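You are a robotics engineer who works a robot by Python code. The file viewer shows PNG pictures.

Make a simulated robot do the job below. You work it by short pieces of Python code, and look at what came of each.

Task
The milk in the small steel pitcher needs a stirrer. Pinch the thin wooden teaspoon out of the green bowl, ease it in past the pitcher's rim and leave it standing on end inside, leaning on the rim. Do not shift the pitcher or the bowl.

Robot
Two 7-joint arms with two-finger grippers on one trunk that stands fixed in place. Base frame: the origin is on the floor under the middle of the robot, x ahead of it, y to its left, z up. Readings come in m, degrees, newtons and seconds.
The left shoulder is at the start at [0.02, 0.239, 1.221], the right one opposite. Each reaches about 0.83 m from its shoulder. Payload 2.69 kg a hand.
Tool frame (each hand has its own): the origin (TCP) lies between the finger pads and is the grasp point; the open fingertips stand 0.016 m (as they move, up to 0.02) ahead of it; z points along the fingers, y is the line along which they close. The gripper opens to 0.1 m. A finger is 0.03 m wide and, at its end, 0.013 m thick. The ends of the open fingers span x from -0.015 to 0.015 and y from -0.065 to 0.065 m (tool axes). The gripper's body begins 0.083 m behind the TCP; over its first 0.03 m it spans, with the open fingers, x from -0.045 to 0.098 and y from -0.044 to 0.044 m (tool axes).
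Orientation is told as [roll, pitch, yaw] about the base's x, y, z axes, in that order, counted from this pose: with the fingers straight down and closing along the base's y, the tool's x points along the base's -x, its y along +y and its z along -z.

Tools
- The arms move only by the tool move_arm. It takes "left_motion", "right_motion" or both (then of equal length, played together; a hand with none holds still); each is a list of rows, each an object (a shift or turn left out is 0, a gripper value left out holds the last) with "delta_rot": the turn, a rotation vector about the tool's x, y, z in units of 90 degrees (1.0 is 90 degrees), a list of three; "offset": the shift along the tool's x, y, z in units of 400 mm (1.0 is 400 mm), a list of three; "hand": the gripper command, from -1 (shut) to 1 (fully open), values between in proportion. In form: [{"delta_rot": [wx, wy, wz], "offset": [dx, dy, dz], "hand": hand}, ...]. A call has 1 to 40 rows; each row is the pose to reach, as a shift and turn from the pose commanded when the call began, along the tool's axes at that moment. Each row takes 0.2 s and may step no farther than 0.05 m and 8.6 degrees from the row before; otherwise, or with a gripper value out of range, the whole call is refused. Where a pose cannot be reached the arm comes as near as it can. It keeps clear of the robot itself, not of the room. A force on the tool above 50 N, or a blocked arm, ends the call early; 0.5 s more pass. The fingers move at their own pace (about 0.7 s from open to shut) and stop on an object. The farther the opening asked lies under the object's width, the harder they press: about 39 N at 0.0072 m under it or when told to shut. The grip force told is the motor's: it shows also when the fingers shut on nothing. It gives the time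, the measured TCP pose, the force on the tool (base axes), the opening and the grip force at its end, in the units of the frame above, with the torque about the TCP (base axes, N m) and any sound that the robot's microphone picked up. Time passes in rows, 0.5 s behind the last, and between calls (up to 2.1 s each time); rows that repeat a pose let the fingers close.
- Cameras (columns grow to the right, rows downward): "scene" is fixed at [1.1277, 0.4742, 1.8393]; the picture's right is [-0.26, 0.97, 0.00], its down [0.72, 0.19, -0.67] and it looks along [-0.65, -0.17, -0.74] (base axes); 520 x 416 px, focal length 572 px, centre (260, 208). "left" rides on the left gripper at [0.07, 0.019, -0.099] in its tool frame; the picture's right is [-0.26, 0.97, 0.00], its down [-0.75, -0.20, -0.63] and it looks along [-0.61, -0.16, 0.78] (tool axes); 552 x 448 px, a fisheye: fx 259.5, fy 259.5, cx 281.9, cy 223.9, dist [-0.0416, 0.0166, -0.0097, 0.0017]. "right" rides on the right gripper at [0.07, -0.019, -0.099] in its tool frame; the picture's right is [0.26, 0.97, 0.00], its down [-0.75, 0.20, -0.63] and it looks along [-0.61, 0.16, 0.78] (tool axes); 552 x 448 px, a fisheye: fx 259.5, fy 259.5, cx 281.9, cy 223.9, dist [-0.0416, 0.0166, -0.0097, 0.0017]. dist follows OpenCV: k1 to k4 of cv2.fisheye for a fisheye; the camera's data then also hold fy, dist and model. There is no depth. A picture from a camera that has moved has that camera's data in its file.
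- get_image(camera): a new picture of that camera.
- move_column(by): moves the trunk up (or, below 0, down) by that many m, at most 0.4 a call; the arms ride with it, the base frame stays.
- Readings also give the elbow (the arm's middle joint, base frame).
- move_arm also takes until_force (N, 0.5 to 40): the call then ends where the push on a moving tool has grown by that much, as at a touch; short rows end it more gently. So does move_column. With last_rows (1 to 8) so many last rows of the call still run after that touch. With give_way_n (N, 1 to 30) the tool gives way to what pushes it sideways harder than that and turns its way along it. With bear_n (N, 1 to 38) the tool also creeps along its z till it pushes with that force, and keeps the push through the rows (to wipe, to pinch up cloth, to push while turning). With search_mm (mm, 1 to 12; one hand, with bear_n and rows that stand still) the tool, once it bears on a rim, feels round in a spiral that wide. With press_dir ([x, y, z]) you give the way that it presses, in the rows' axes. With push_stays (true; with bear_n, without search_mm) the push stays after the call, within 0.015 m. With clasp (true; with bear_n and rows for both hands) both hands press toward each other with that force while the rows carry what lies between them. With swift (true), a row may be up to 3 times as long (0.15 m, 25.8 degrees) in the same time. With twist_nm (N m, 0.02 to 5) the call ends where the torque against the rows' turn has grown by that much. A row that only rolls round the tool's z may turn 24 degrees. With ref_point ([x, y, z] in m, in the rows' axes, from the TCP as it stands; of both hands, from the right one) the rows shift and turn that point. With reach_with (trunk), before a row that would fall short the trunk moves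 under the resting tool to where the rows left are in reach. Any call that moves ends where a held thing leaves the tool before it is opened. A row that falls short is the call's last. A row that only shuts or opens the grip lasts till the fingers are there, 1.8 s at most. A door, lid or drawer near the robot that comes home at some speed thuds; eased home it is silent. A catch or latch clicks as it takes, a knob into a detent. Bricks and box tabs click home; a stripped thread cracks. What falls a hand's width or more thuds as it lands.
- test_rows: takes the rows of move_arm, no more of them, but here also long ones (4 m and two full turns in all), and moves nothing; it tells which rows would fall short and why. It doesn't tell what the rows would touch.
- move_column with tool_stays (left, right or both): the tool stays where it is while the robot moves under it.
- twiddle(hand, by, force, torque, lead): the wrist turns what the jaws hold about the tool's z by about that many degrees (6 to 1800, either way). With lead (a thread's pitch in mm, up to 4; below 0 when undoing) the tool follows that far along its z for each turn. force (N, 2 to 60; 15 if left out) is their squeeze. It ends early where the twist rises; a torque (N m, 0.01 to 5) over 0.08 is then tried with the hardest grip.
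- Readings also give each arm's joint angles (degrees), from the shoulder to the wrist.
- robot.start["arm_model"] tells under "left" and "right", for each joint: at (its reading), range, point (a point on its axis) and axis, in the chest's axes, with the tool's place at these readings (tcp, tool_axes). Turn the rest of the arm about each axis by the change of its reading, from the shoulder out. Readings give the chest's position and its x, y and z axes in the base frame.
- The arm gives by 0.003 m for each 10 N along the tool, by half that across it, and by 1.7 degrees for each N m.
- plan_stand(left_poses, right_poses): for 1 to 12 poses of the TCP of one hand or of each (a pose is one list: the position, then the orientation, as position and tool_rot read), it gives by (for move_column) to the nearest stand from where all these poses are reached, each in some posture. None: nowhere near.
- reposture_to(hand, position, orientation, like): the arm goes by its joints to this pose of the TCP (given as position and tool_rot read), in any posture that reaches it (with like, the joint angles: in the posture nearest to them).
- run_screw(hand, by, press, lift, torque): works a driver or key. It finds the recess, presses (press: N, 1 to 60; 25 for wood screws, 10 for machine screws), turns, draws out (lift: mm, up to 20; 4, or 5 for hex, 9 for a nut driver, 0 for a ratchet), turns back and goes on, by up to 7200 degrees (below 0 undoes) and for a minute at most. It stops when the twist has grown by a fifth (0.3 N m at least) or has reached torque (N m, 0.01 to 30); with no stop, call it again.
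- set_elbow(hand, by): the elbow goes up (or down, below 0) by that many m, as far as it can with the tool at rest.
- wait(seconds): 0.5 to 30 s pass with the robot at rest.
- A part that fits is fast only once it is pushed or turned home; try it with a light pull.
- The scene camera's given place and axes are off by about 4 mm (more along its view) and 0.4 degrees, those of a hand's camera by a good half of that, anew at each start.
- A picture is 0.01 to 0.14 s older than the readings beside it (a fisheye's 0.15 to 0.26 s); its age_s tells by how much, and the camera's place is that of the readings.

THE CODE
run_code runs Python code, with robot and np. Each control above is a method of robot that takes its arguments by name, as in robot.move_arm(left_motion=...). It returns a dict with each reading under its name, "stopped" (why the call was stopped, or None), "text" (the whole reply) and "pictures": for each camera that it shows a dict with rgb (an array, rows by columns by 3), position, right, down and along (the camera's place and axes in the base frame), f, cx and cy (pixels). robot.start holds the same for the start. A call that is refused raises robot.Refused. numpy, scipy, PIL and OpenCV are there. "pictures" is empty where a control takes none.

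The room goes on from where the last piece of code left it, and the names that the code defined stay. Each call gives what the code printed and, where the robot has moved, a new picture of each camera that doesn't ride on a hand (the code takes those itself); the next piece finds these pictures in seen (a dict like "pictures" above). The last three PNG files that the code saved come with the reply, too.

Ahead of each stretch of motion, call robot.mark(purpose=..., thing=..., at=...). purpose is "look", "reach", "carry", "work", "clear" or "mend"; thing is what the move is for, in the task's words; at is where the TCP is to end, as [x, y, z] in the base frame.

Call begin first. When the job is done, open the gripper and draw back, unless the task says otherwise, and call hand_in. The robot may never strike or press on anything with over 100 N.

Request:
begin()

```text
The code runs in /workdir/runs/start0.
t: 0.0
left_position: [0.3061, 0.4191, 1.1429]
left_tool_rot: [-0.3, 1.1, 0.0]
left_wrist_force: [0.3, 0.1, 0.3]
left_ft_torque: [0.01, 0.01, 0.0]
left_gripper_width: 0.1
left_gripper_force: 0.0
left_joint angles: [171.9, 5.1, -34.0, 122.9, 0.6, -47.7, -34.8]
left_elbow: [0.0894, 0.2852, 1.5362]
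right_position: [0.3627, 0.0415, 1.1148]
right_tool_rot: [-0.1, -0.1, 0.0]
right_wrist_force: [0.2, 0.6, -0.6]
right_ft_torque: [-0.01, -0.01, -0.02]
right_gripper_width: 0.1
right_gripper_force: 0.0
right_joint angles: [120.3, 7.2, 77.5, 101.7, 117.5, 77.1, -92.0]
right_elbow: [0.3052, -0.2511, 1.3764]
trunk travel left (down, up): [-0.447, 0.243]
chest position: [0.0224, -0.0002, 1.2196]
chest axes: [[0.9999, -0.0001, -0.0172], [0.0001, 1.0, 0.0], [0.0172, 0.0, 0.9999]]
at 0 s; pictures: scene
```

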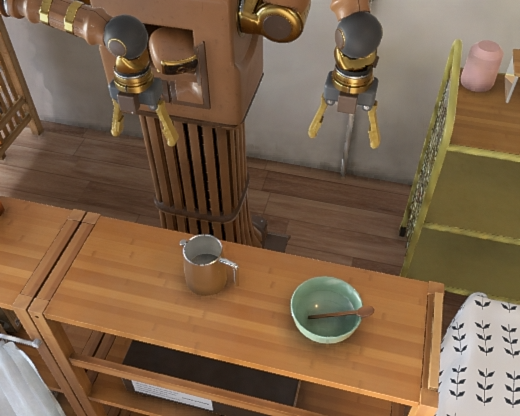

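```python
from PIL import Image
import cv2
print(robot.start.keys())
print(robot.start['arm_model'])
P={}
for c in ['scene','left','right']:
    r=robot.get_image(camera=c)
    p=r['pictures'][c]; P[c]=p
    print(c,{k:v for k,v in p.items() if k!='rgb'})
im=Image.fromarray(P['scene']['rgb']).crop((160,210,400,370)).resize((1200,800),Image.BICUBIC); im.save('s.png')
Image.fromarray(P['left']['rgb']).resize((1104,896),Image.BICUBIC).save('l.png')
Image.fromarray(P['right']['rgb']).resize((1104,896),Image.BICUBIC).save('r.png')
```

```text
dict_keys(['stopped', 'text', 't', 'left_position', 'left_tool_rot', 'left_wrist_force', 'left_ft_torque', 'left_gripper_width', 'left_gripper_force', 'left_joint angles', 'left_elbow', 'right_position', 'right_tool_rot', 'right_wrist_force', 'right_ft_torque', 'right_gripper_width', 'right_gripper_force', 'right_joint angles', 'right_elbow', 'trunk travel left (down, up)', 'chest position', 'chest axes', 'pictures', 'arm_model'])
{'left': {'at': [171.92, 5.14, -34.02, 122.93, 0.58, -47.68, -34.76], 'range': [[-66.0, 170.0], [-23.0, 147.0], [-147.0, 147.0], [2.0, 144.0], [-164.0, 164.0], [-115.0, 115.0], [-172.0, 172.0]], 'point': [[-0.001, 0.1697, 0.0004], [-0.001, 0.2388, 0.0004], [0.0109, 0.2474, 0.096], [0.0628, 0.2841, 0.3146], [0.1378, 0.3352, 0.2733], [0.263, 0.42, 0.1388], [0.2638, 0.4198, 0.0838]], 'axis': [[0.0, -1.0, 0.0], [-0.9923, 0.0, 0.1236], [-0.1231, -0.0895, -0.9884], [-0.5643, 0.8255, -0.0045], [-0.6183, -0.419, 0.665], [0.5698, -0.8217, 0.0121], [-0.0159, 0.0037, 0.9999]], 'slides': [False, False, False, False, False, False, False], 'tcp': [0.2662, 0.4192, -0.0662], 'tool_axes': [[-0.9999, 0.0001, -0.0159], [0.0002, 1.0, -0.0037], [0.0159, -0.0037, -0.9999]]}, 'right': {'at': [120.26, 7.24, 77.5, 101.67, 117.45, 77.14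, -92.03], 'range': [[-66.0, 170.0], [-23.0, 147.0], [-147.0, 147.0], [2.0, 144.0], [-164.0, 164.0], [-115.0, 115.0], [-172.0, 172.0]], 'point': [[-0.001, -0.1698, 0.0004], [-0.001, -0.2389, 0.0004], [0.081, -0.2511, 0.0502], [0.2788, -0.2509, 0.1627], [0.3087, -0.156, 0.1557], [0.3171, 0.0411, 0.1106], [0.3189, 0.041, 0.0556]], 'axis': [[0.0, -1.0, 0.0], [0.5187, 0.0, -0.8549], [0.8481, -0.1261, 0.5146], [-0.4831, 0.2147, 0.8488], [0.0416, 0.974, -0.2228], [-0.9988, 0.0348, -0.0341], [0.0341, -0.0015, -0.9994]], 'slides': [False, False, False, False, False, False, False], 'tcp': [0.324, 0.0408, -0.0943], 'tool_axes': [[-0.9994, -0.0006, -0.0341], [-0.0005, 1.0, -0.0015], [0.0341, -0.0015, -0.9994]]}}
scene {'position': array([1.1277, 0.4742, 1.8393]), 'right': array([-0.2568,  0.9665,  0.    ]), 'down': array([ 0.7183,  0.1908, -0.6691]), 'along': array([-0.6467, -0.1718, -0.7432]), 'f': 571.5, 'cx': 260.0, 'cy': 208.0, 'age_s': 0.083}
left {'position': array([0.2376, 0.4394, 1.2441]), 'right': array([ 0.2582,  0.9661, -0.006 ]), 'down': array([ 0.7624, -0.1999,  0.6154]), 'along': array([ 0.5934, -0.1636, -0.7882]), 'f': 259.5, 'cx': 281.9, 'cy': 223.9, 'fy': 259.5, 'dist': array([-0.0416,  0.0166, -0.0097,  0.0017]), 'model': 'fisheye', 'age_s': 0.221}
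right {'position': array([0.2931, 0.0233, 1.2138]), 'right': array([-2.588e-01,  9.659e-01, -5.000e-04]), 'down': array([0.7508, 0.2014, 0.6291]), 'along': array([ 0.6077,  0.1624, -0.7773]), 'f': 259.5, 'cx': 281.9, 'cy': 223.9, 'fy': 259.5, 'dist': array([-0.0416,  0.0166, -0.0097,  0.0017]), 'model': 'fisheye', 'age_s': 0.198}
at 0 s; pictures: s.png, l.png, r.png
```

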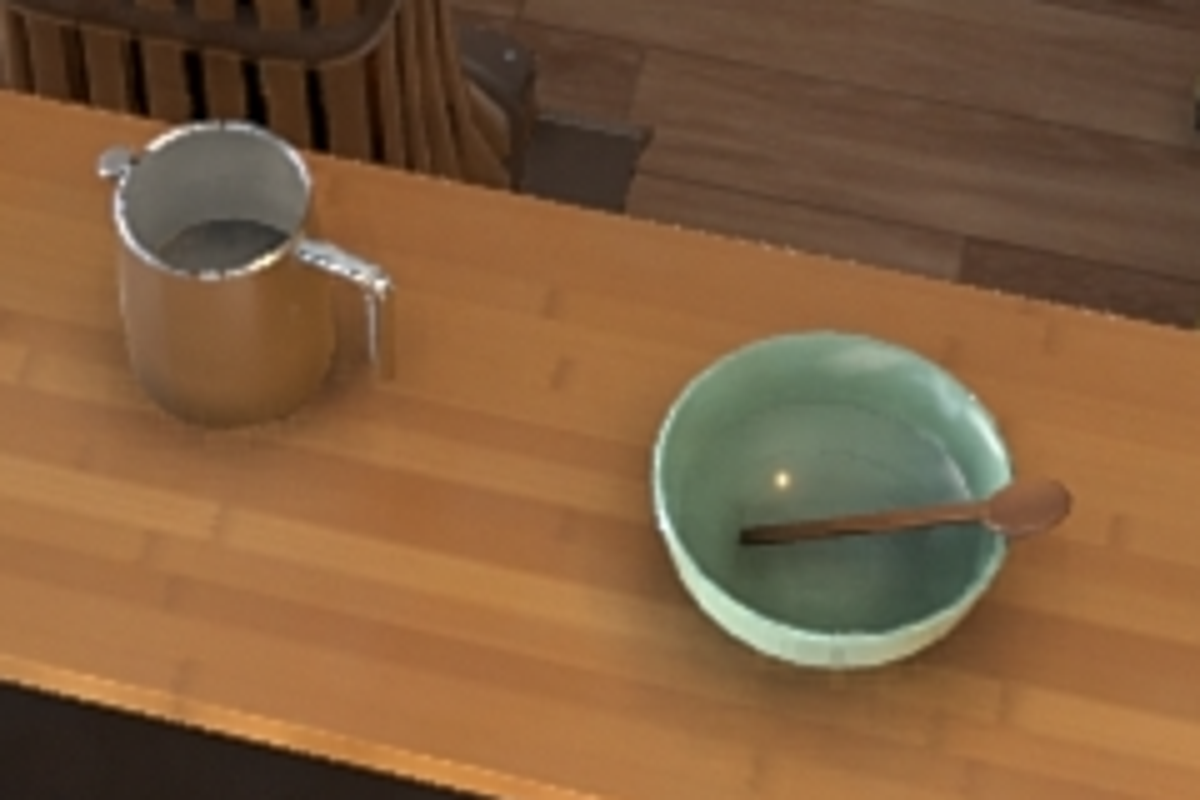

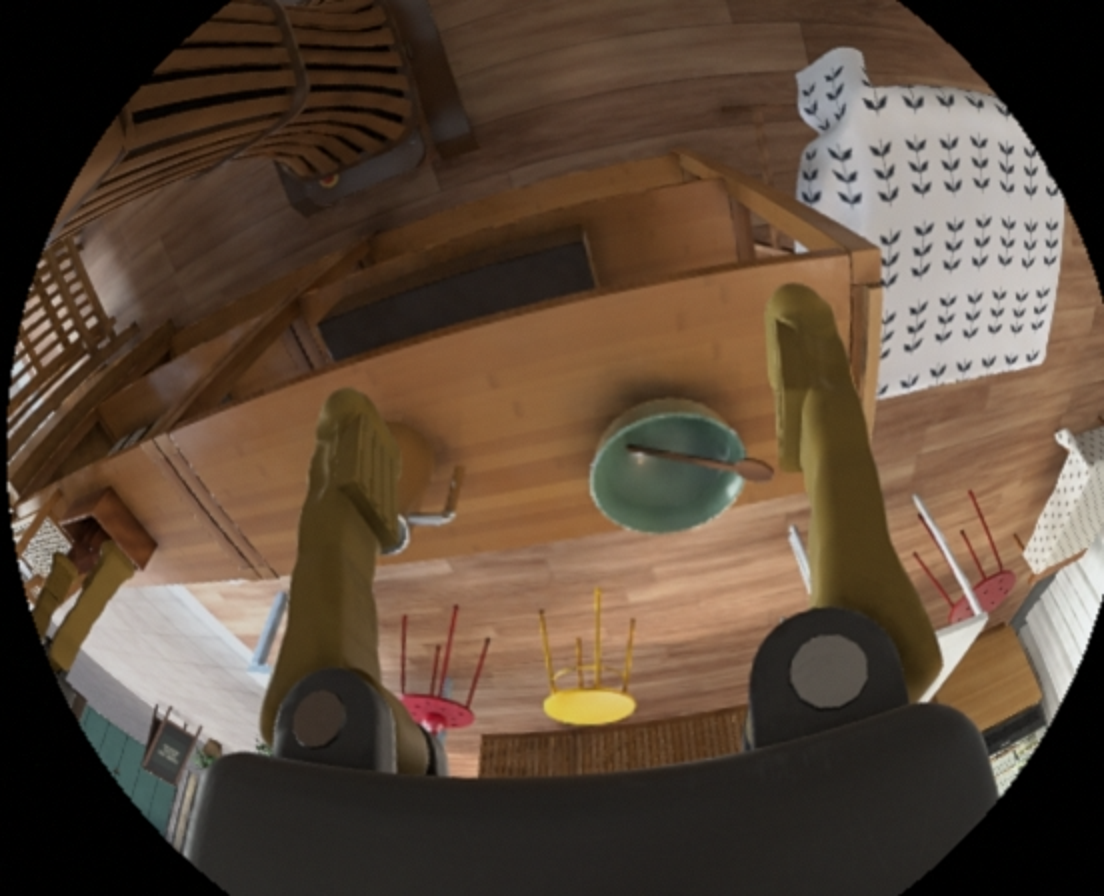

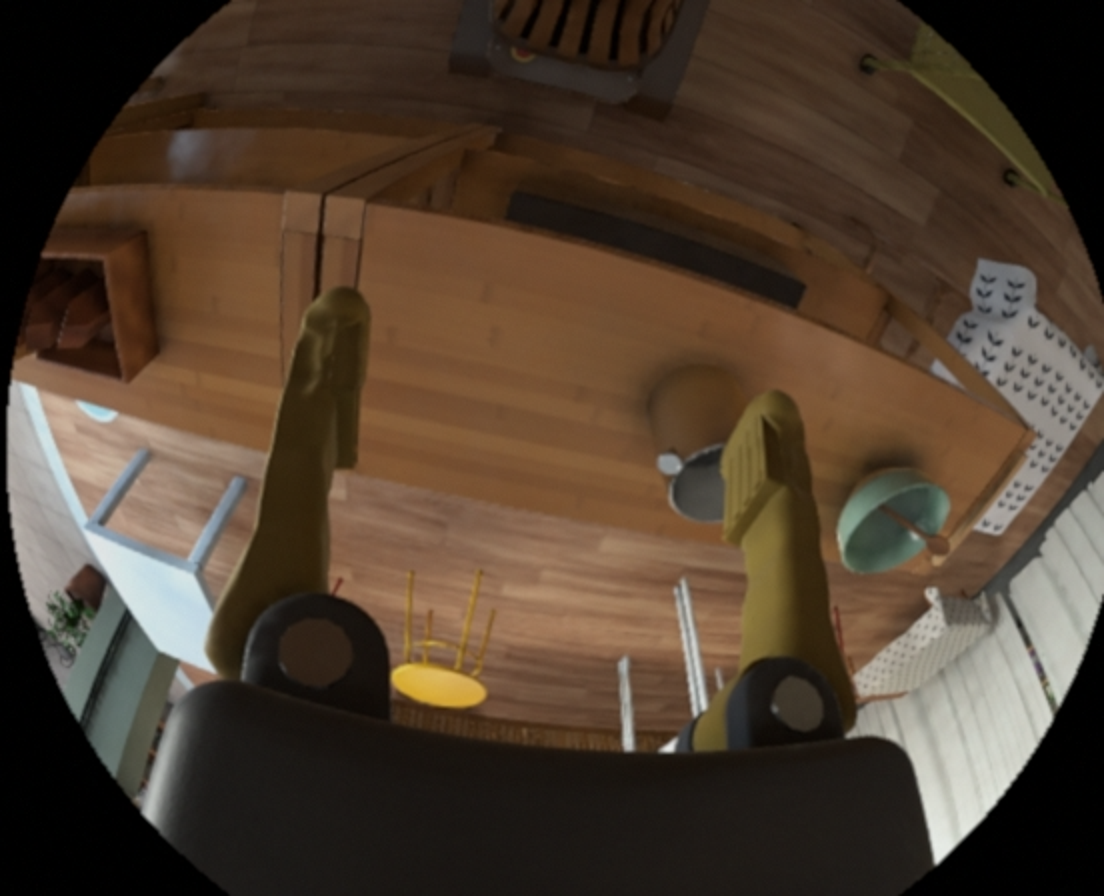

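```python
from scipy.spatial.transform import Rotation as Ro
from scipy.optimize import least_squares
def ray(p,u,v):
    if p.get('model')=='fisheye':
        K=np.array([[p['f'],0,p['cx']],[0,p['fy'],p['cy']],[0,0,1.]])
        xd=(u-p['cx'])/p['f']; yd=(v-p['cy'])/p['fy']; td=np.hypot(xd,yd); k=p['dist']; t=td
        for _ in range(20):
            t=td/(1+k[0]*t**2+k[1]*t**4+k[2]*t**6+k[3]*t**8)
        d=np.array([np.sin(t)*xd/max(td,1e-9),np.sin(t)*yd/max(td,1e-9),np.cos(t)])
    else:
        d=np.array([(u-p['cx'])/p['f'],(v-p['cy'])/p['f'],1])
    d=d[0]*p['right']+d[1]*p['down']+d[2]*p['along']
    return np.array(p['position']),d/np.linalg.norm(d)
def proj(p,X):
    X=np.atleast_2d(X)-p['position']
    x=X@p['right'];y=X@p['down'];z=X@p['along']
    if p.get('model')=='fisheye':
        r=np.hypot(x,y);t=np.arctan2(r,z);k=p['dist']
        td=t*(1+k[0]*t**2+k[1]*t**4+k[2]*t**6+k[3]*t**8)
        return np.c_[p['cx']+p['f']*td*x/r,p['cy']+p['fy']*td*y/r]
    return np.c_[p['cx']+p['f']*x/z,p['cy']+p['f']*y/z]
def tri(rs):
    A=np.zeros((3,3));b=np.zeros(3)
    for o,d in rs:
        M=np.eye(3)-np.outer(d,d);A+=M;b+=M@o
    X=np.linalg.solve(A,b)
    return X,[round(float(np.linalg.norm(np.cross(X-o,d))),4) for o,d in rs]
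def crop(p,box,s,name,pts=None,grid=10):
    x0,y0,x1,y1=box
    a=cv2.resize(np.ascontiguousarray(p['rgb'][y0:y1,x0:x1]),None,fx=s,fy=s,interpolation=cv2.INTER_CUBIC)
    if grid:
        for x in range((x0//grid+1)*grid,x1,grid):
            X=int((x-x0+.5)*s); cv2.line(a,(X,0),(X,8),(255,255,0),1); cv2.putText(a,str(x),(X-12,20),0,.4,(255,255,0),1)
        for y in range((y0//grid+1)*grid,y1,grid):
            Y=int((y-y0+.5)*s); cv2.line(a,(0,Y),(8,Y),(255,255,0),1); cv2.putText(a,str(y),(10,Y+4),0,.4,(255,255,0),1)
    if pts is not None:
        for u,v in proj(p,pts):
            cv2.circle(a,(int((u-x0+.5)*s),int((v-y0+.5)*s)),1,(255,0,0),-1)
    Image.fromarray(a).save(name)
def avg(c,n=6):
    ps=[robot.get_image(camera=c)['pictures'][c] for _ in range(n)]
    p=dict(ps[-1]); p['rgb']=np.mean([q['rgb'] for q in ps],0).round().astype(np.uint8); return p
P={c:avg(c) for c in ['scene','left','right']}
crop(P['scene'],(280,265,385,355),10,'s.png')
crop(P['left'],(285,188,395,278),10,'l.png')
crop(P['right'],(405,220,490,295),12,'r.png')
```

```text
at 0 s; pictures: s.png, l.png, r.png
```

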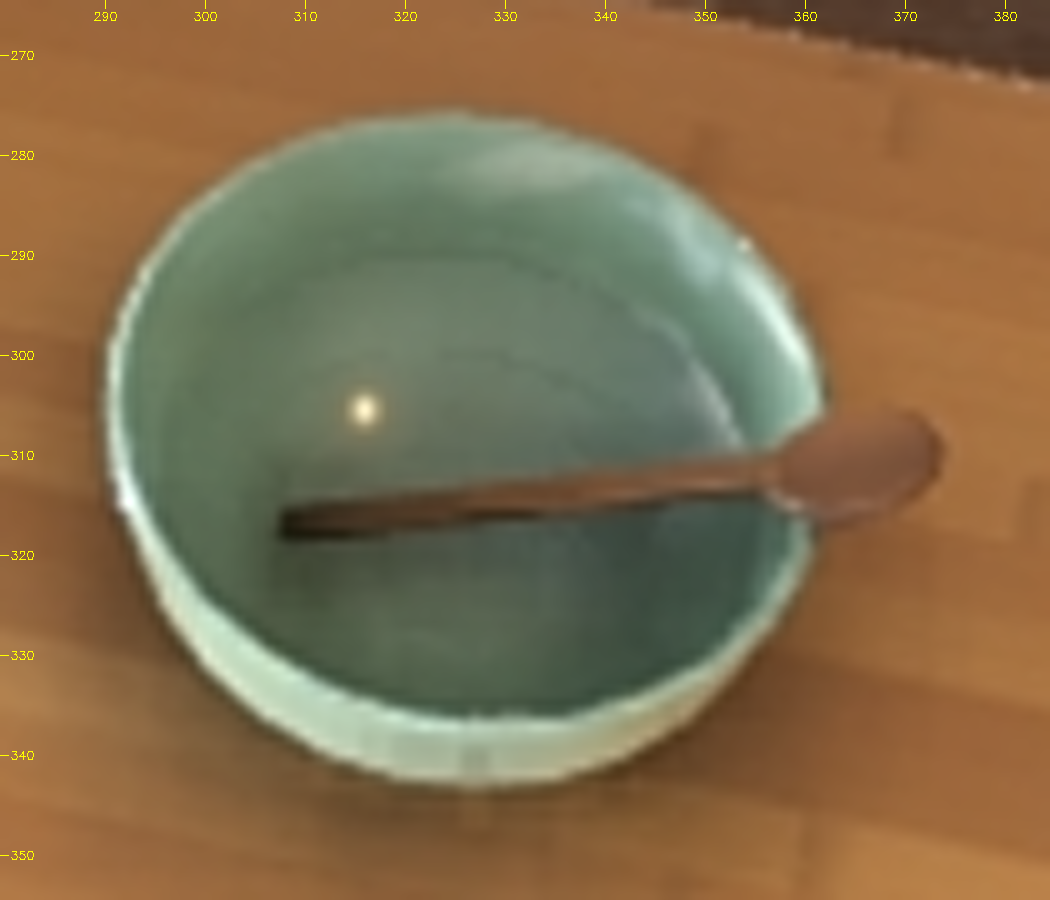

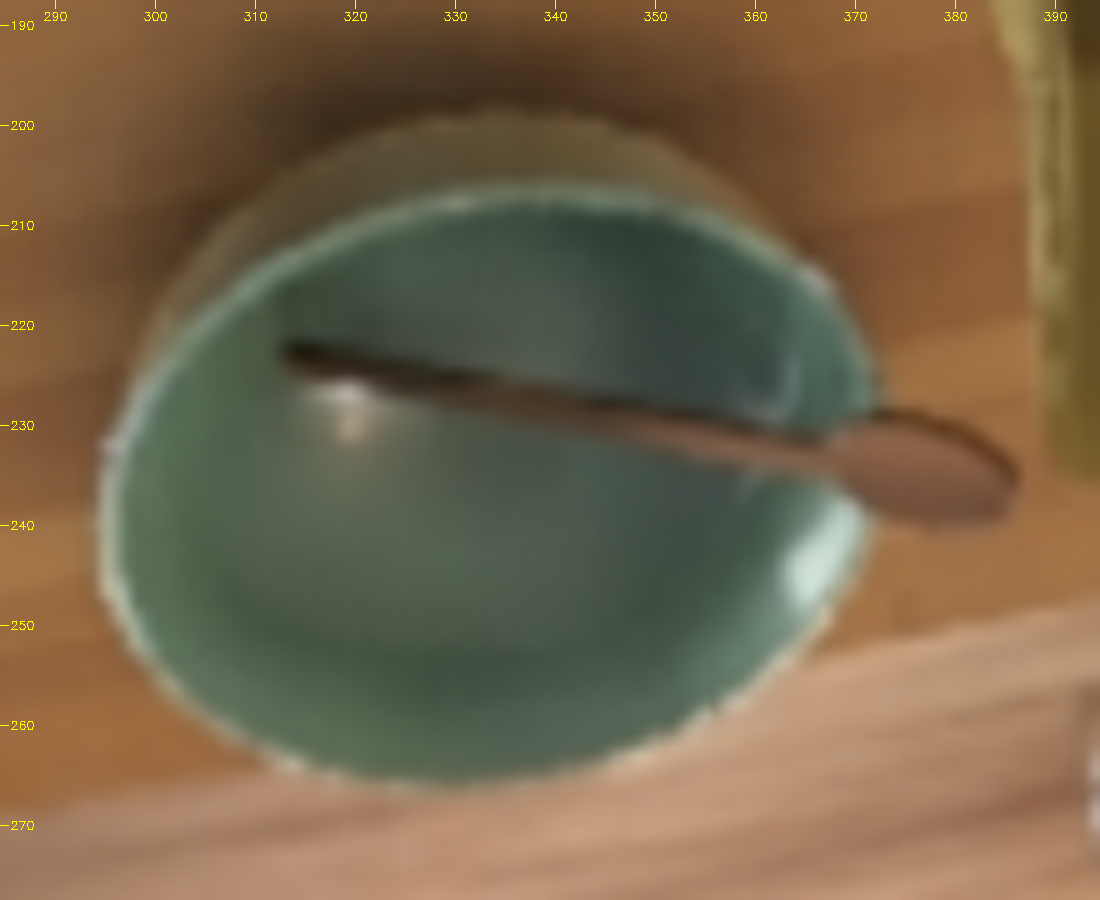

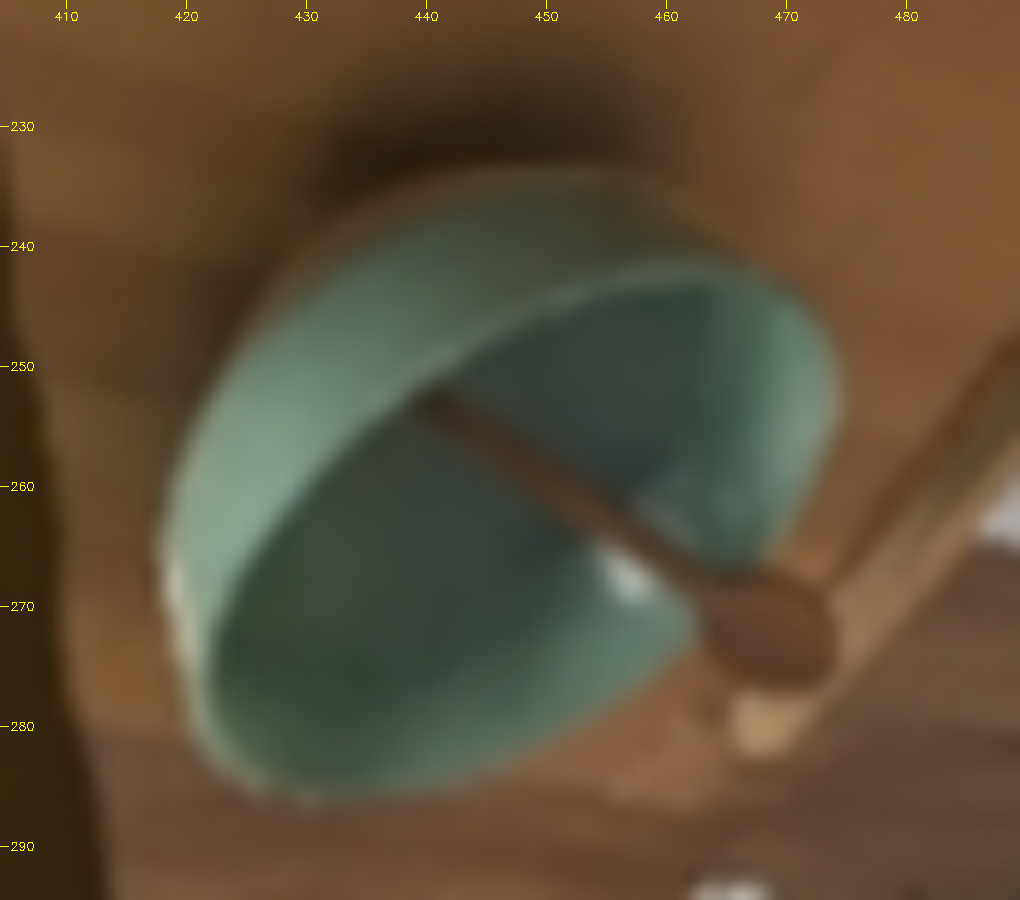

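```python
S,L,Rr=P['scene'],P['left'],P['right']
end,e=tri([ray(S,307.3,317),ray(L,312.7,223)]);print('handle end',end,e)
neck,e=tri([ray(S,356.5,311.7),ray(L,367,233.2),ray(Rr,463.5,268.7)]);print('neck',neck,e)
tip,e=tri([ray(S,373.8,309.8),ray(L,386.3,236.3),ray(Rr,473.7,275)]);print('tip',tip,e)
print(np.linalg.norm(tip-end),np.linalg.norm(neck-end),(neck-end)/np.linalg.norm(neck-end))
def fitcirc(obs,x0):
    def res(x):
        r=[]
        for p,uv in obs:
            for u,v in uv:
                o,d=ray(p,u,v); t=(x[2]-o[2])/d[2]; X=o+t*d
                r.append(np.hypot(X[0]-x[0],X[1]-x[1])-x[3])
        return r
    s=least_squares(res,x0); return s.x,np.round(s.fun*1000,1)
bowl,e=fitcirc([(S,[(291,302),(294,292),(300,284.3),(310,278.7),(324,276.3),(340,279.3),(354,289),(360,300),(358.5,322.5),(350,331.8),(335,336.8),(320,336),(305,329.5),(292.5,314)]),
 (L,[(295.3,240),(298,228),(310,215.3),(330,207.7),(350,208),(366,216),(371.5,226),(367,249),(355,259.3),(340,265),(326,266),(313,264),(300,255)]),
 (Rr,[(421.5,276),(430,285.8),(445,284),(458,277),(472,260),(474.3,252),(470,244),(461,241.7),(448,245.5),(435,254),(425,266.5)])],[.5,.45,.9,.07]);print(bowl,e)
crop(P['scene'],(170,225,250,305),12,'s.png')
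crop(P['left'],(170,200,250,290),11,'l.png')
crop(P['right'],(310,175,395,270),11,'r.png')
```

```text
handle end [0.534534   0.4144688  0.86632746] [0.0022, 0.0022]
neck [0.53671601 0.50310447 0.922982  ] [0.0023, 0.0034, 0.0034]
tip [0.53586501 0.532473   0.94020084] [0.0024, 0.0034, 0.0034]
0.1392265725018201 0.1052177771086985 [0.02073801 0.84240205 0.5384503 ]
[0.53580402 0.44686008 0.92238193 0.06668199] [ 1.1  1.5  2.   1.2  0.7  0.5 -0.4 -2.3 -1.7 -0.8 -1.5 -1.3 -0.2  1.
 -2.7 -0.5  0.7  1.1  2.3  3.7  2.7  2.1  0.1 -2.  -3.4 -2.2 -2.5  2.2
  2.9  3.2  2.2 -3.2 -3.1 -4.  -1.7  0.1  1.6  0.6]
at 0 s; pictures: s.png, l.png, r.png
```

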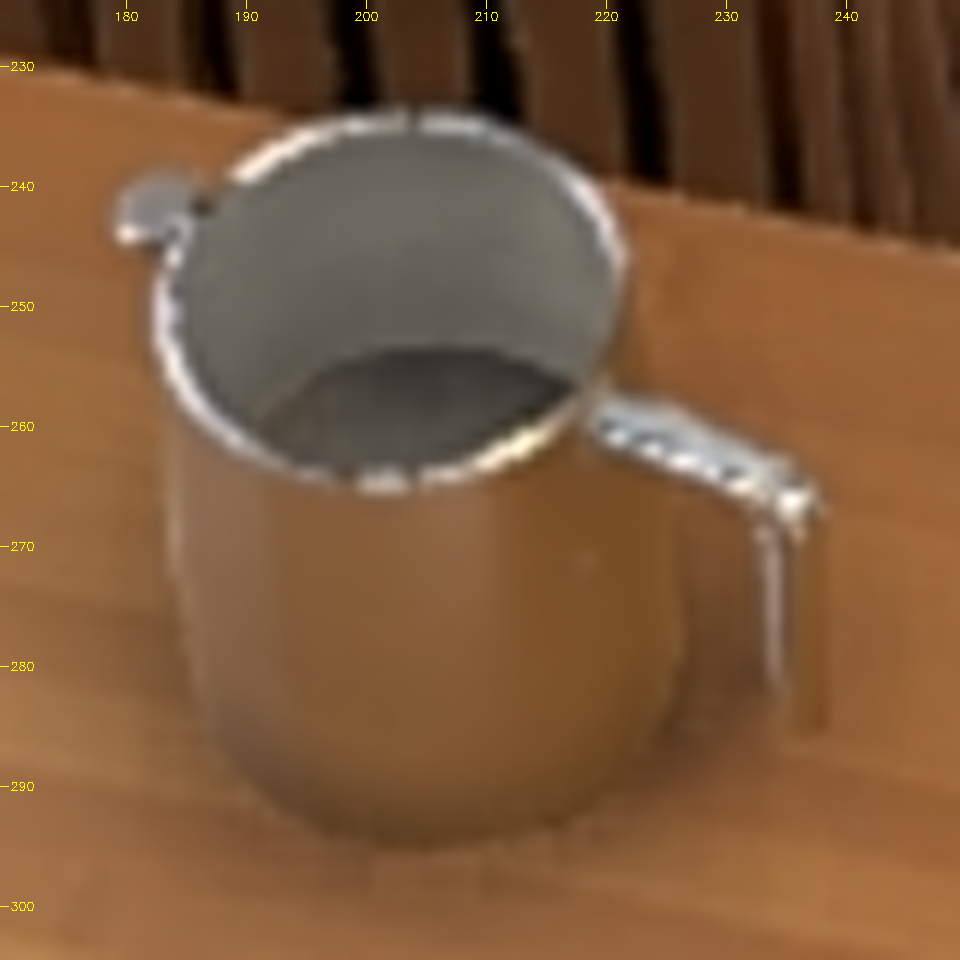

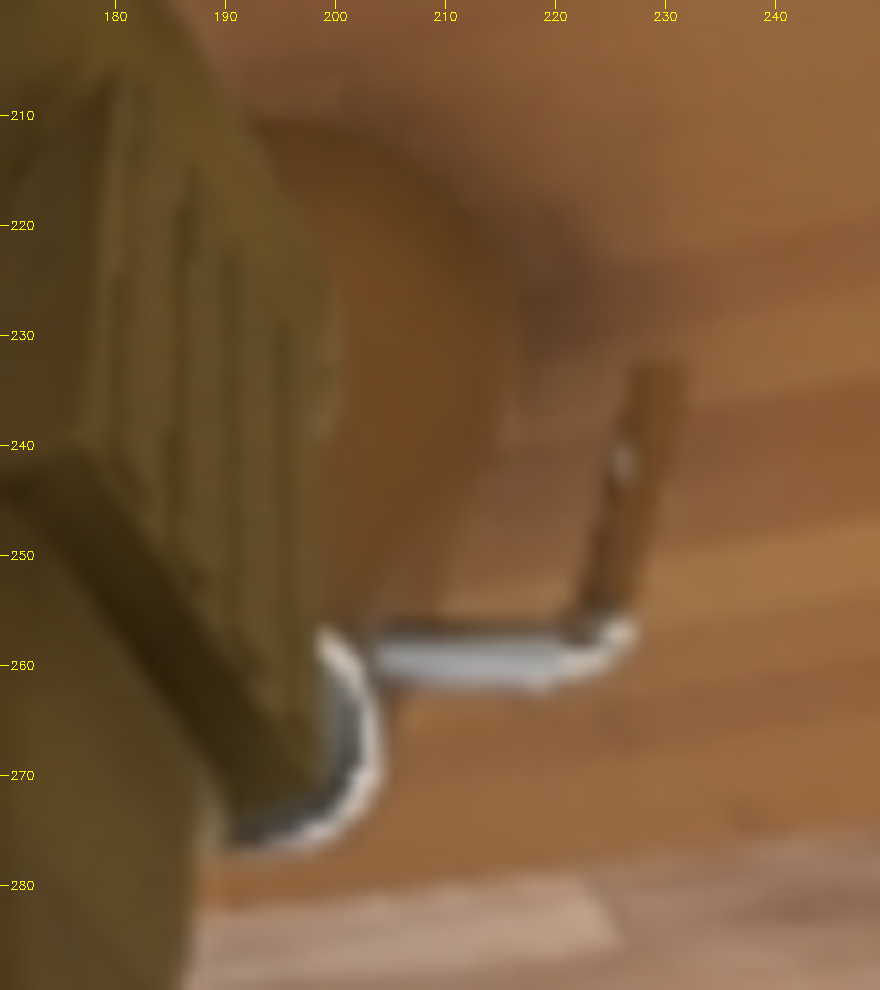

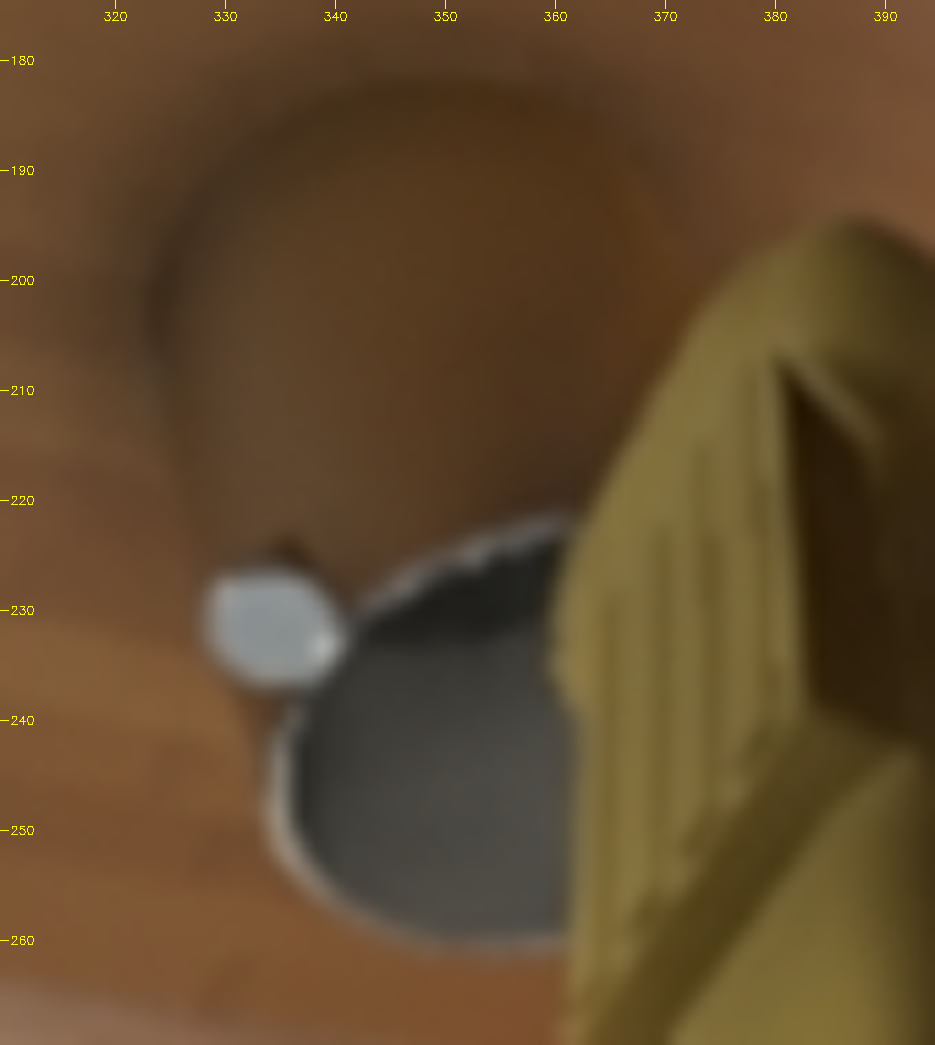

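```python
pobs=[(S,[(183,250),(190,238.5),(196,235.3),(204,234.4),(211,235.3),(218,240),(221.2,246),(219.5,254),(213,261.5),(202,264.8),(191,262.3),(185,257)]),
(L,[(199,258),(202.5,262.5),(203.4,268),(201.5,273),(197,276),(191,276.7)]),
(Rr,[(360,221.7),(352,224.8),(344,229.3),(336.2,240),(334.8,248),(338,254.5),(345,259),(353,260.5),(360,260)])]
pit,e=fitcirc(pobs,[.52,.23,.95,.035]);print(pit,e)
print('spout',tri([ray(S,182.5,241.7),ray(Rr,334.2,231.7)]))
print('handle corner',tri([ray(S,236,266),ray(L,225,258)]))
print('handle end',tri([ray(S,236.3,285),ray(L,229.5,232.5)]))
crop(S,(400,265,470,325),12,'s.png')
crop(L,(395,105,465,165),12,'l.png')
crop(Rr,(125,80,205,140),12,'r.png')
```

```text
[0.49460297 0.19105147 0.95877471 0.03736426] [ 1.3  1.1  1.3  0.1  0.4 -0.8 -1.2 -2.6 -1.1 -0.1  0.2  0.8  2.6  2.9
  1.3 -0.1 -1.9 -4.7 -1.  -1.9 -1.1 -0.8  0.6  1.2  1.3  1.2  0.9]
spout (array([0.48717115, 0.14629566, 0.95910551]), [0.0001, 0.0001])
handle corner (array([0.50842203, 0.26389342, 0.94564386]), [0.0024, 0.0024])
handle end (array([0.50723928, 0.26175683, 0.87930076]), [0.002, 0.002])
at 0 s; pictures: s.png, l.png, r.png
```

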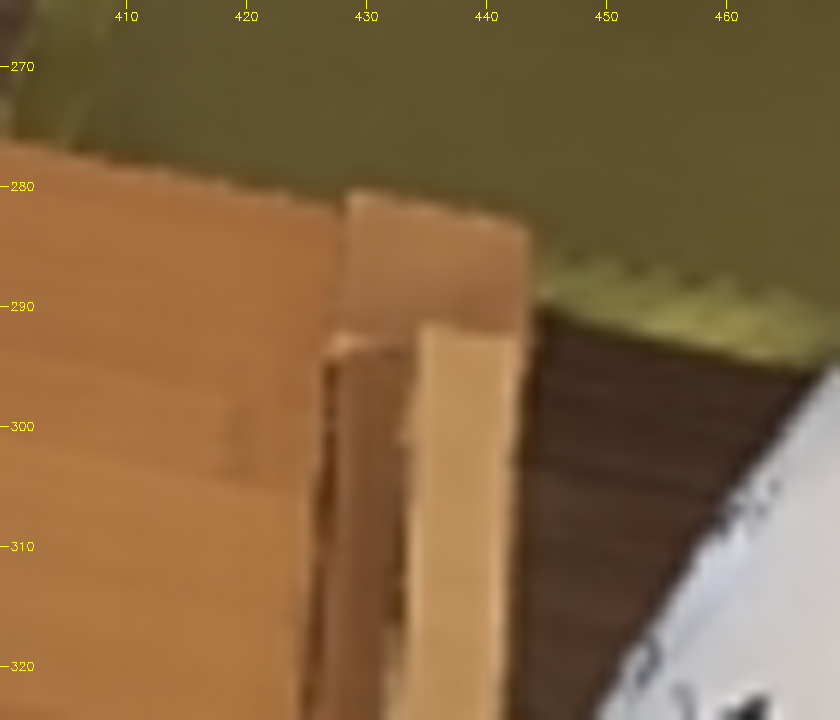

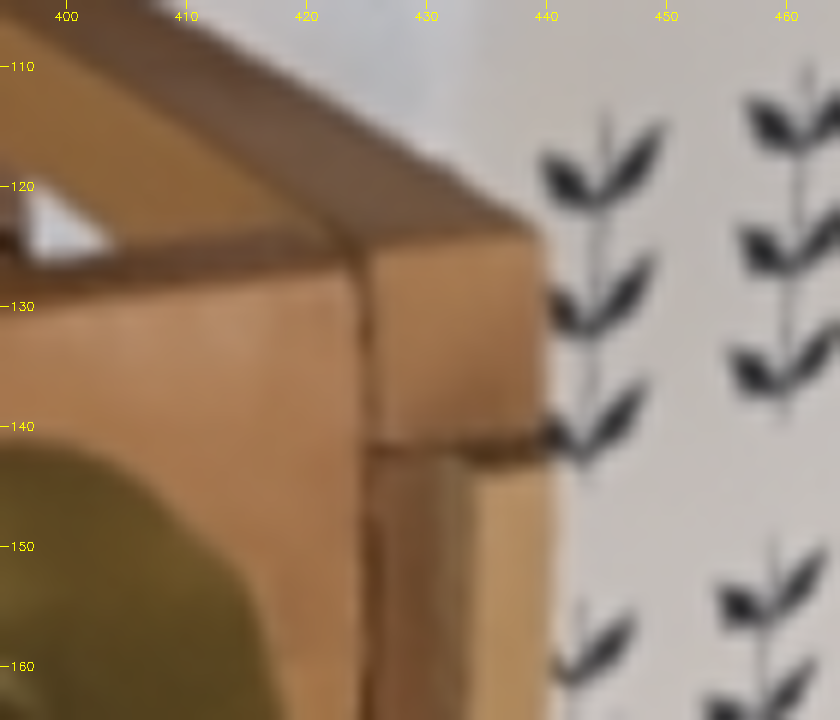

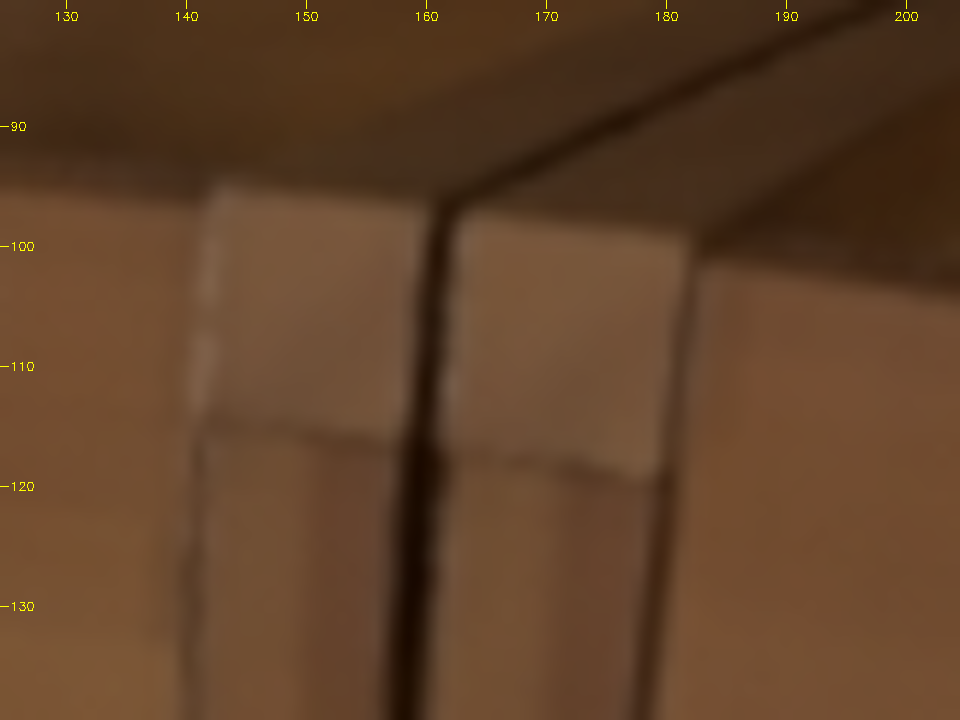

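```python
print(tri([ray(S,443.7,283.3),ray(L,439.8,123.8)]))
print(tri([ray(S,428.3,280.3),ray(L,425.5,125)]))
print(tri([ray(S,427.7,282),ray(L,424,126.8)]))
crop(S,(55,195,125,255),12,'s.png')
```

```text
(array([0.38389235, 0.66835805, 0.86689577]), [0.0025, 0.0025])
(array([0.38358631, 0.63828864, 0.86616701]), [0.0033, 0.0033])
(array([0.38713645, 0.63700199, 0.86418543]), [0.0025, 0.0025])
at 0 s; pictures: s.png
```

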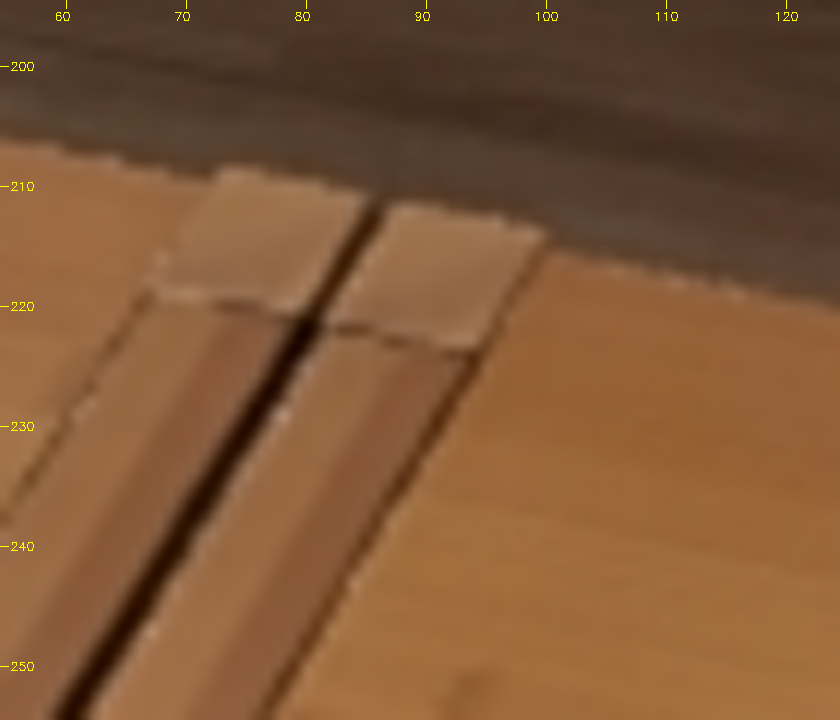

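```python
print(tri([ray(S,99.9,213.6),ray(Rr,182,99)]),tri([ray(S,94.2,223.7),ray(Rr,179.6,119.6)]),tri([ray(S,72.8,208.3),ray(Rr,142,94.8)]))
R0=np.diag([-1.,1,-1])
def rpy2R(a): return Ro.from_euler('xyz',a,degrees=True).as_matrix()@R0
def R2rpy(R): return Ro.from_matrix(R@R0.T).as_euler('xyz',degrees=True)
def Rax(ax,deg): return Ro.from_rotvec(np.radians(deg)*np.array(ax,float)/np.linalg.norm(ax)).as_matrix()
cur_p=np.array(robot.start['left_position']);cur_R=rpy2R(robot.start['left_tool_rot'])
def hand(w): return float(np.clip(w/0.05-1,-1,1))
def rows_from(poses,p0=None,Rb=None):
    p0=cur_p if p0 is None else p0; Rb=cur_R if Rb is None else Rb
    out=[]
    for p,R,w in poses:
        r={'offset':(Rb.T@(p-p0)/0.4).tolist(),'delta_rot':(Ro.from_matrix(Rb.T@R).as_rotvec()/(np.pi/2)).tolist()}
        if w is not None: r['hand']=hand(w)
        out.append(r)
    return out
def slerp(Ra,Rb,t): return Ra@Ro.from_rotvec(t*Ro.from_matrix(Ra.T@Rb).as_rotvec()).as_matrix()
def sm(t): t=np.clip(t,0,1); return t*t*(3-2*t)
def line(pa,Ra,pb,Rb,n,wa=None,wb=None,ease=True):
    o=[]
    for i in range(1,n+1):
        t=sm(i/n) if ease else i/n
        o.append((pa+(pb-pa)*t,slerp(Ra,Rb,t),None if wb is None else wa+(wb-wa)*t))
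    return o
def Rgrasp(tilt,yaw=89): return Rax([0,0,1],yaw-90)@Rax([1,0,0],tilt)@rpy2R([0,0,90])
Rg=Rgrasp(27); print(Rg.round(2),R2rpy(Rg))
pg=np.array([0.535,0.428,0.889]); pre=pg-0.09*Rg[:,2]
def Rfin(az,down):
    z=np.array([np.cos(np.radians(az))*np.cos(np.radians(down)),np.sin(np.radians(az))*np.cos(np.radians(down)),-np.sin(np.radians(down))])
    x=np.array([0,0,1.]);x=x-z*(x@z);x/=np.linalg.norm(x)
    return np.c_[x,np.cross(z,x),z]
for az in (-90,-60,-45,-30):
    Rf=Rfin(az,14); pf=np.array([pit[0],pit[1],0.98])+0.028*np.array([np.cos(np.radians(az)),np.sin(np.radians(az)),0])
    poses=[(pre,Rg,None),(pg,Rg,None),(pg+[0,0,0.12],Rg,None),(pf+[0,0,0.13],Rfin(az,0),None),(pf,Rf,None)]
    r=robot.test_rows(left_motion=rows_from(poses)); print(az,R2rpy(Rf).round(),r['text'])
crop(S,(295,60,395,160),9,'s.png')
crop(L,(110,170,230,400),4,'l.png',grid=20)
crop(L,(360,130,490,380),4,'r.png',grid=20)
```

```text
(array([ 0.38736637, -0.09874034,  0.86145659]), [0.0016, 0.0016]) (array([ 0.4190598, -0.0978084,  0.8623116]), [0.0012, 0.0012]) (array([ 0.38755935, -0.16688282,  0.85978627]), [0.0018, 0.0018])
[[-0.02 -1.    0.01]
 [-0.89  0.02  0.45]
 [-0.45  0.   -0.89]] [ 6.36110936e-15 -2.70000000e+01  8.90000000e+01]
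-90 [-0. 76. 90.] every row is in reach
-60 [  0.  76. 120.] every row is in reach
-45 [  0.  76. 135.] every row is in reach
-30 [  0.  76. 150.] every row is in reach
at 0 s; pictures: scene, s.png, l.png, r.png
```

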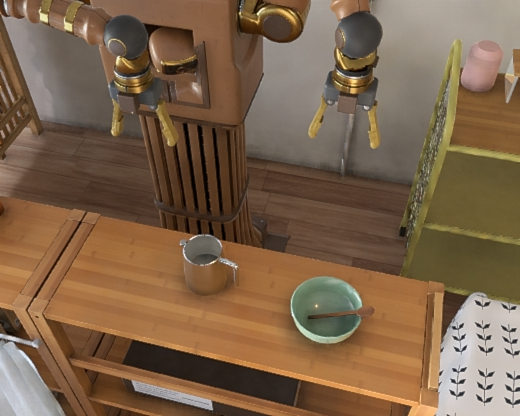

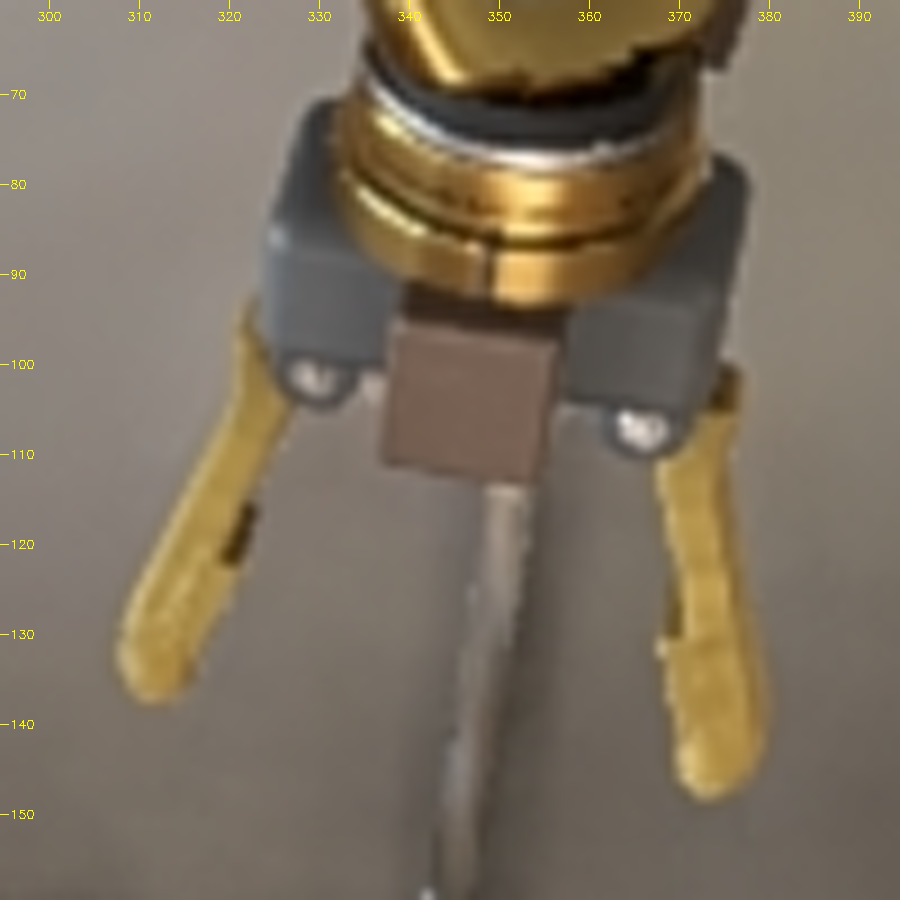

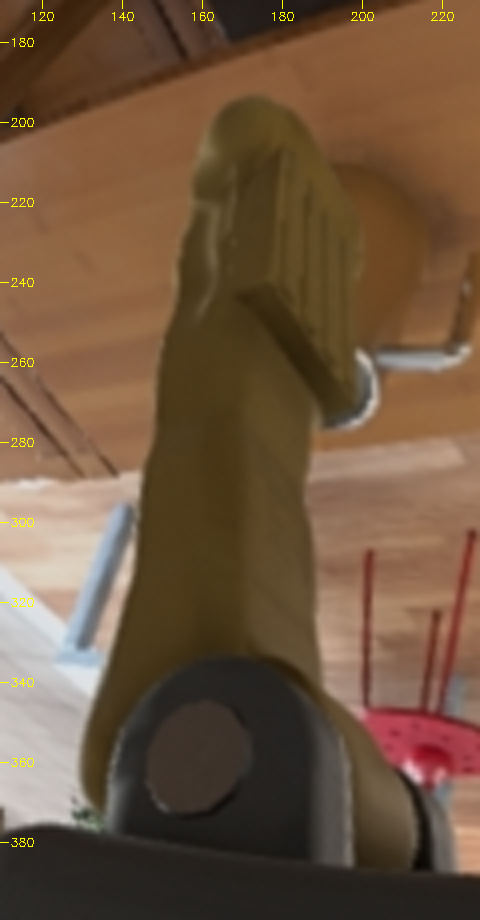

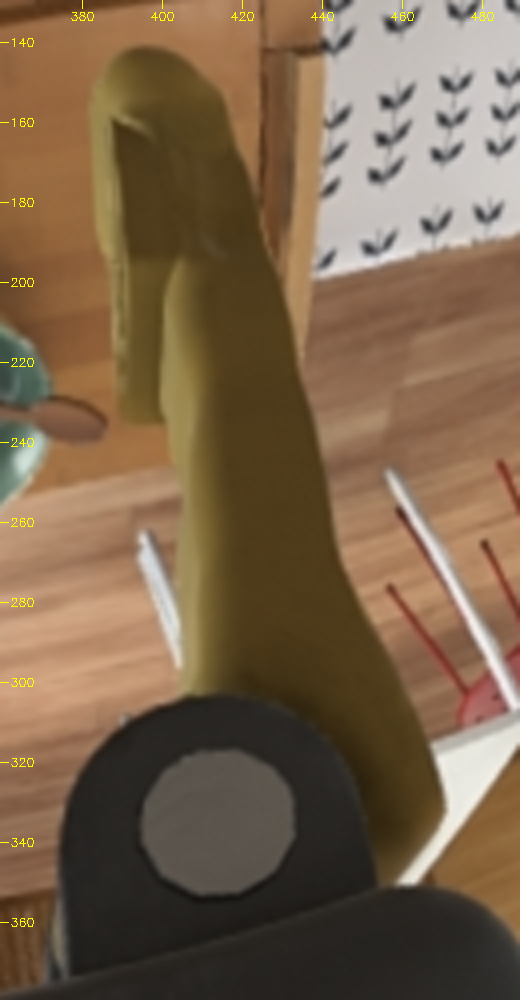

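```python
def go(poses,**kw):
    global cur_p,cur_R,last
    r=robot.move_arm(left_motion=rows_from(poses),**kw); last=r
    if r['stopped'] is None:
        cur_p,cur_R=np.array(poses[-1][0]),poses[-1][1]
    else:
        cur_p,cur_R=np.array(r['left_position']),rpy2R(r['left_tool_rot'])
    print('stopped',r['stopped'],{k:r[k] for k in r if k.startswith('left') or k=='t'})
    print('cmd',cur_p.round(4),R2rpy(cur_R).round(1))
    return r
Rg=Rgrasp(22); pre=np.array([0.535,0.418,0.958])
robot.mark(purpose='reach',thing='thin wooden teaspoon',at=[0.535,0.437,0.892])
r=go(line(cur_p,cur_R,pre,Rg,18,0.1,0.024))
P1={c:avg(c) for c in ['scene','left','right']}
crop(P1['scene'],(170,170,400,360),5,'s.png',grid=20)
crop(P1['left'],(0,0,552,448),2,'l.png',grid=40)
crop(P1['right'],(380,200,530,360),6,'r.png',grid=20)
```

```text
stopped None {'t': 5.0, 'left_position': [0.5327, 0.4175, 0.9594], 'left_tool_rot': [-0.3, -22.1, 89.1], 'left_wrist_force': [0.6, 0.0, -0.1], 'left_ft_torque': [0.04, -0.01, 0.01], 'left_gripper_width': 0.0237, 'left_gripper_force': 0.1, 'left_joint angles': [110.5, -16.6, -44.1, 82.4, 39.4, -40.6, 55.1], 'left_elbow': [0.3198, 0.1626, 1.3099], "left joints allow a turn about the tool's z of": [290.0, -40.0]}
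cmd [0.535 0.418 0.958] [ -0. -22.  89.]
at 5 s; pictures: scene, s.png, l.png, r.png
```

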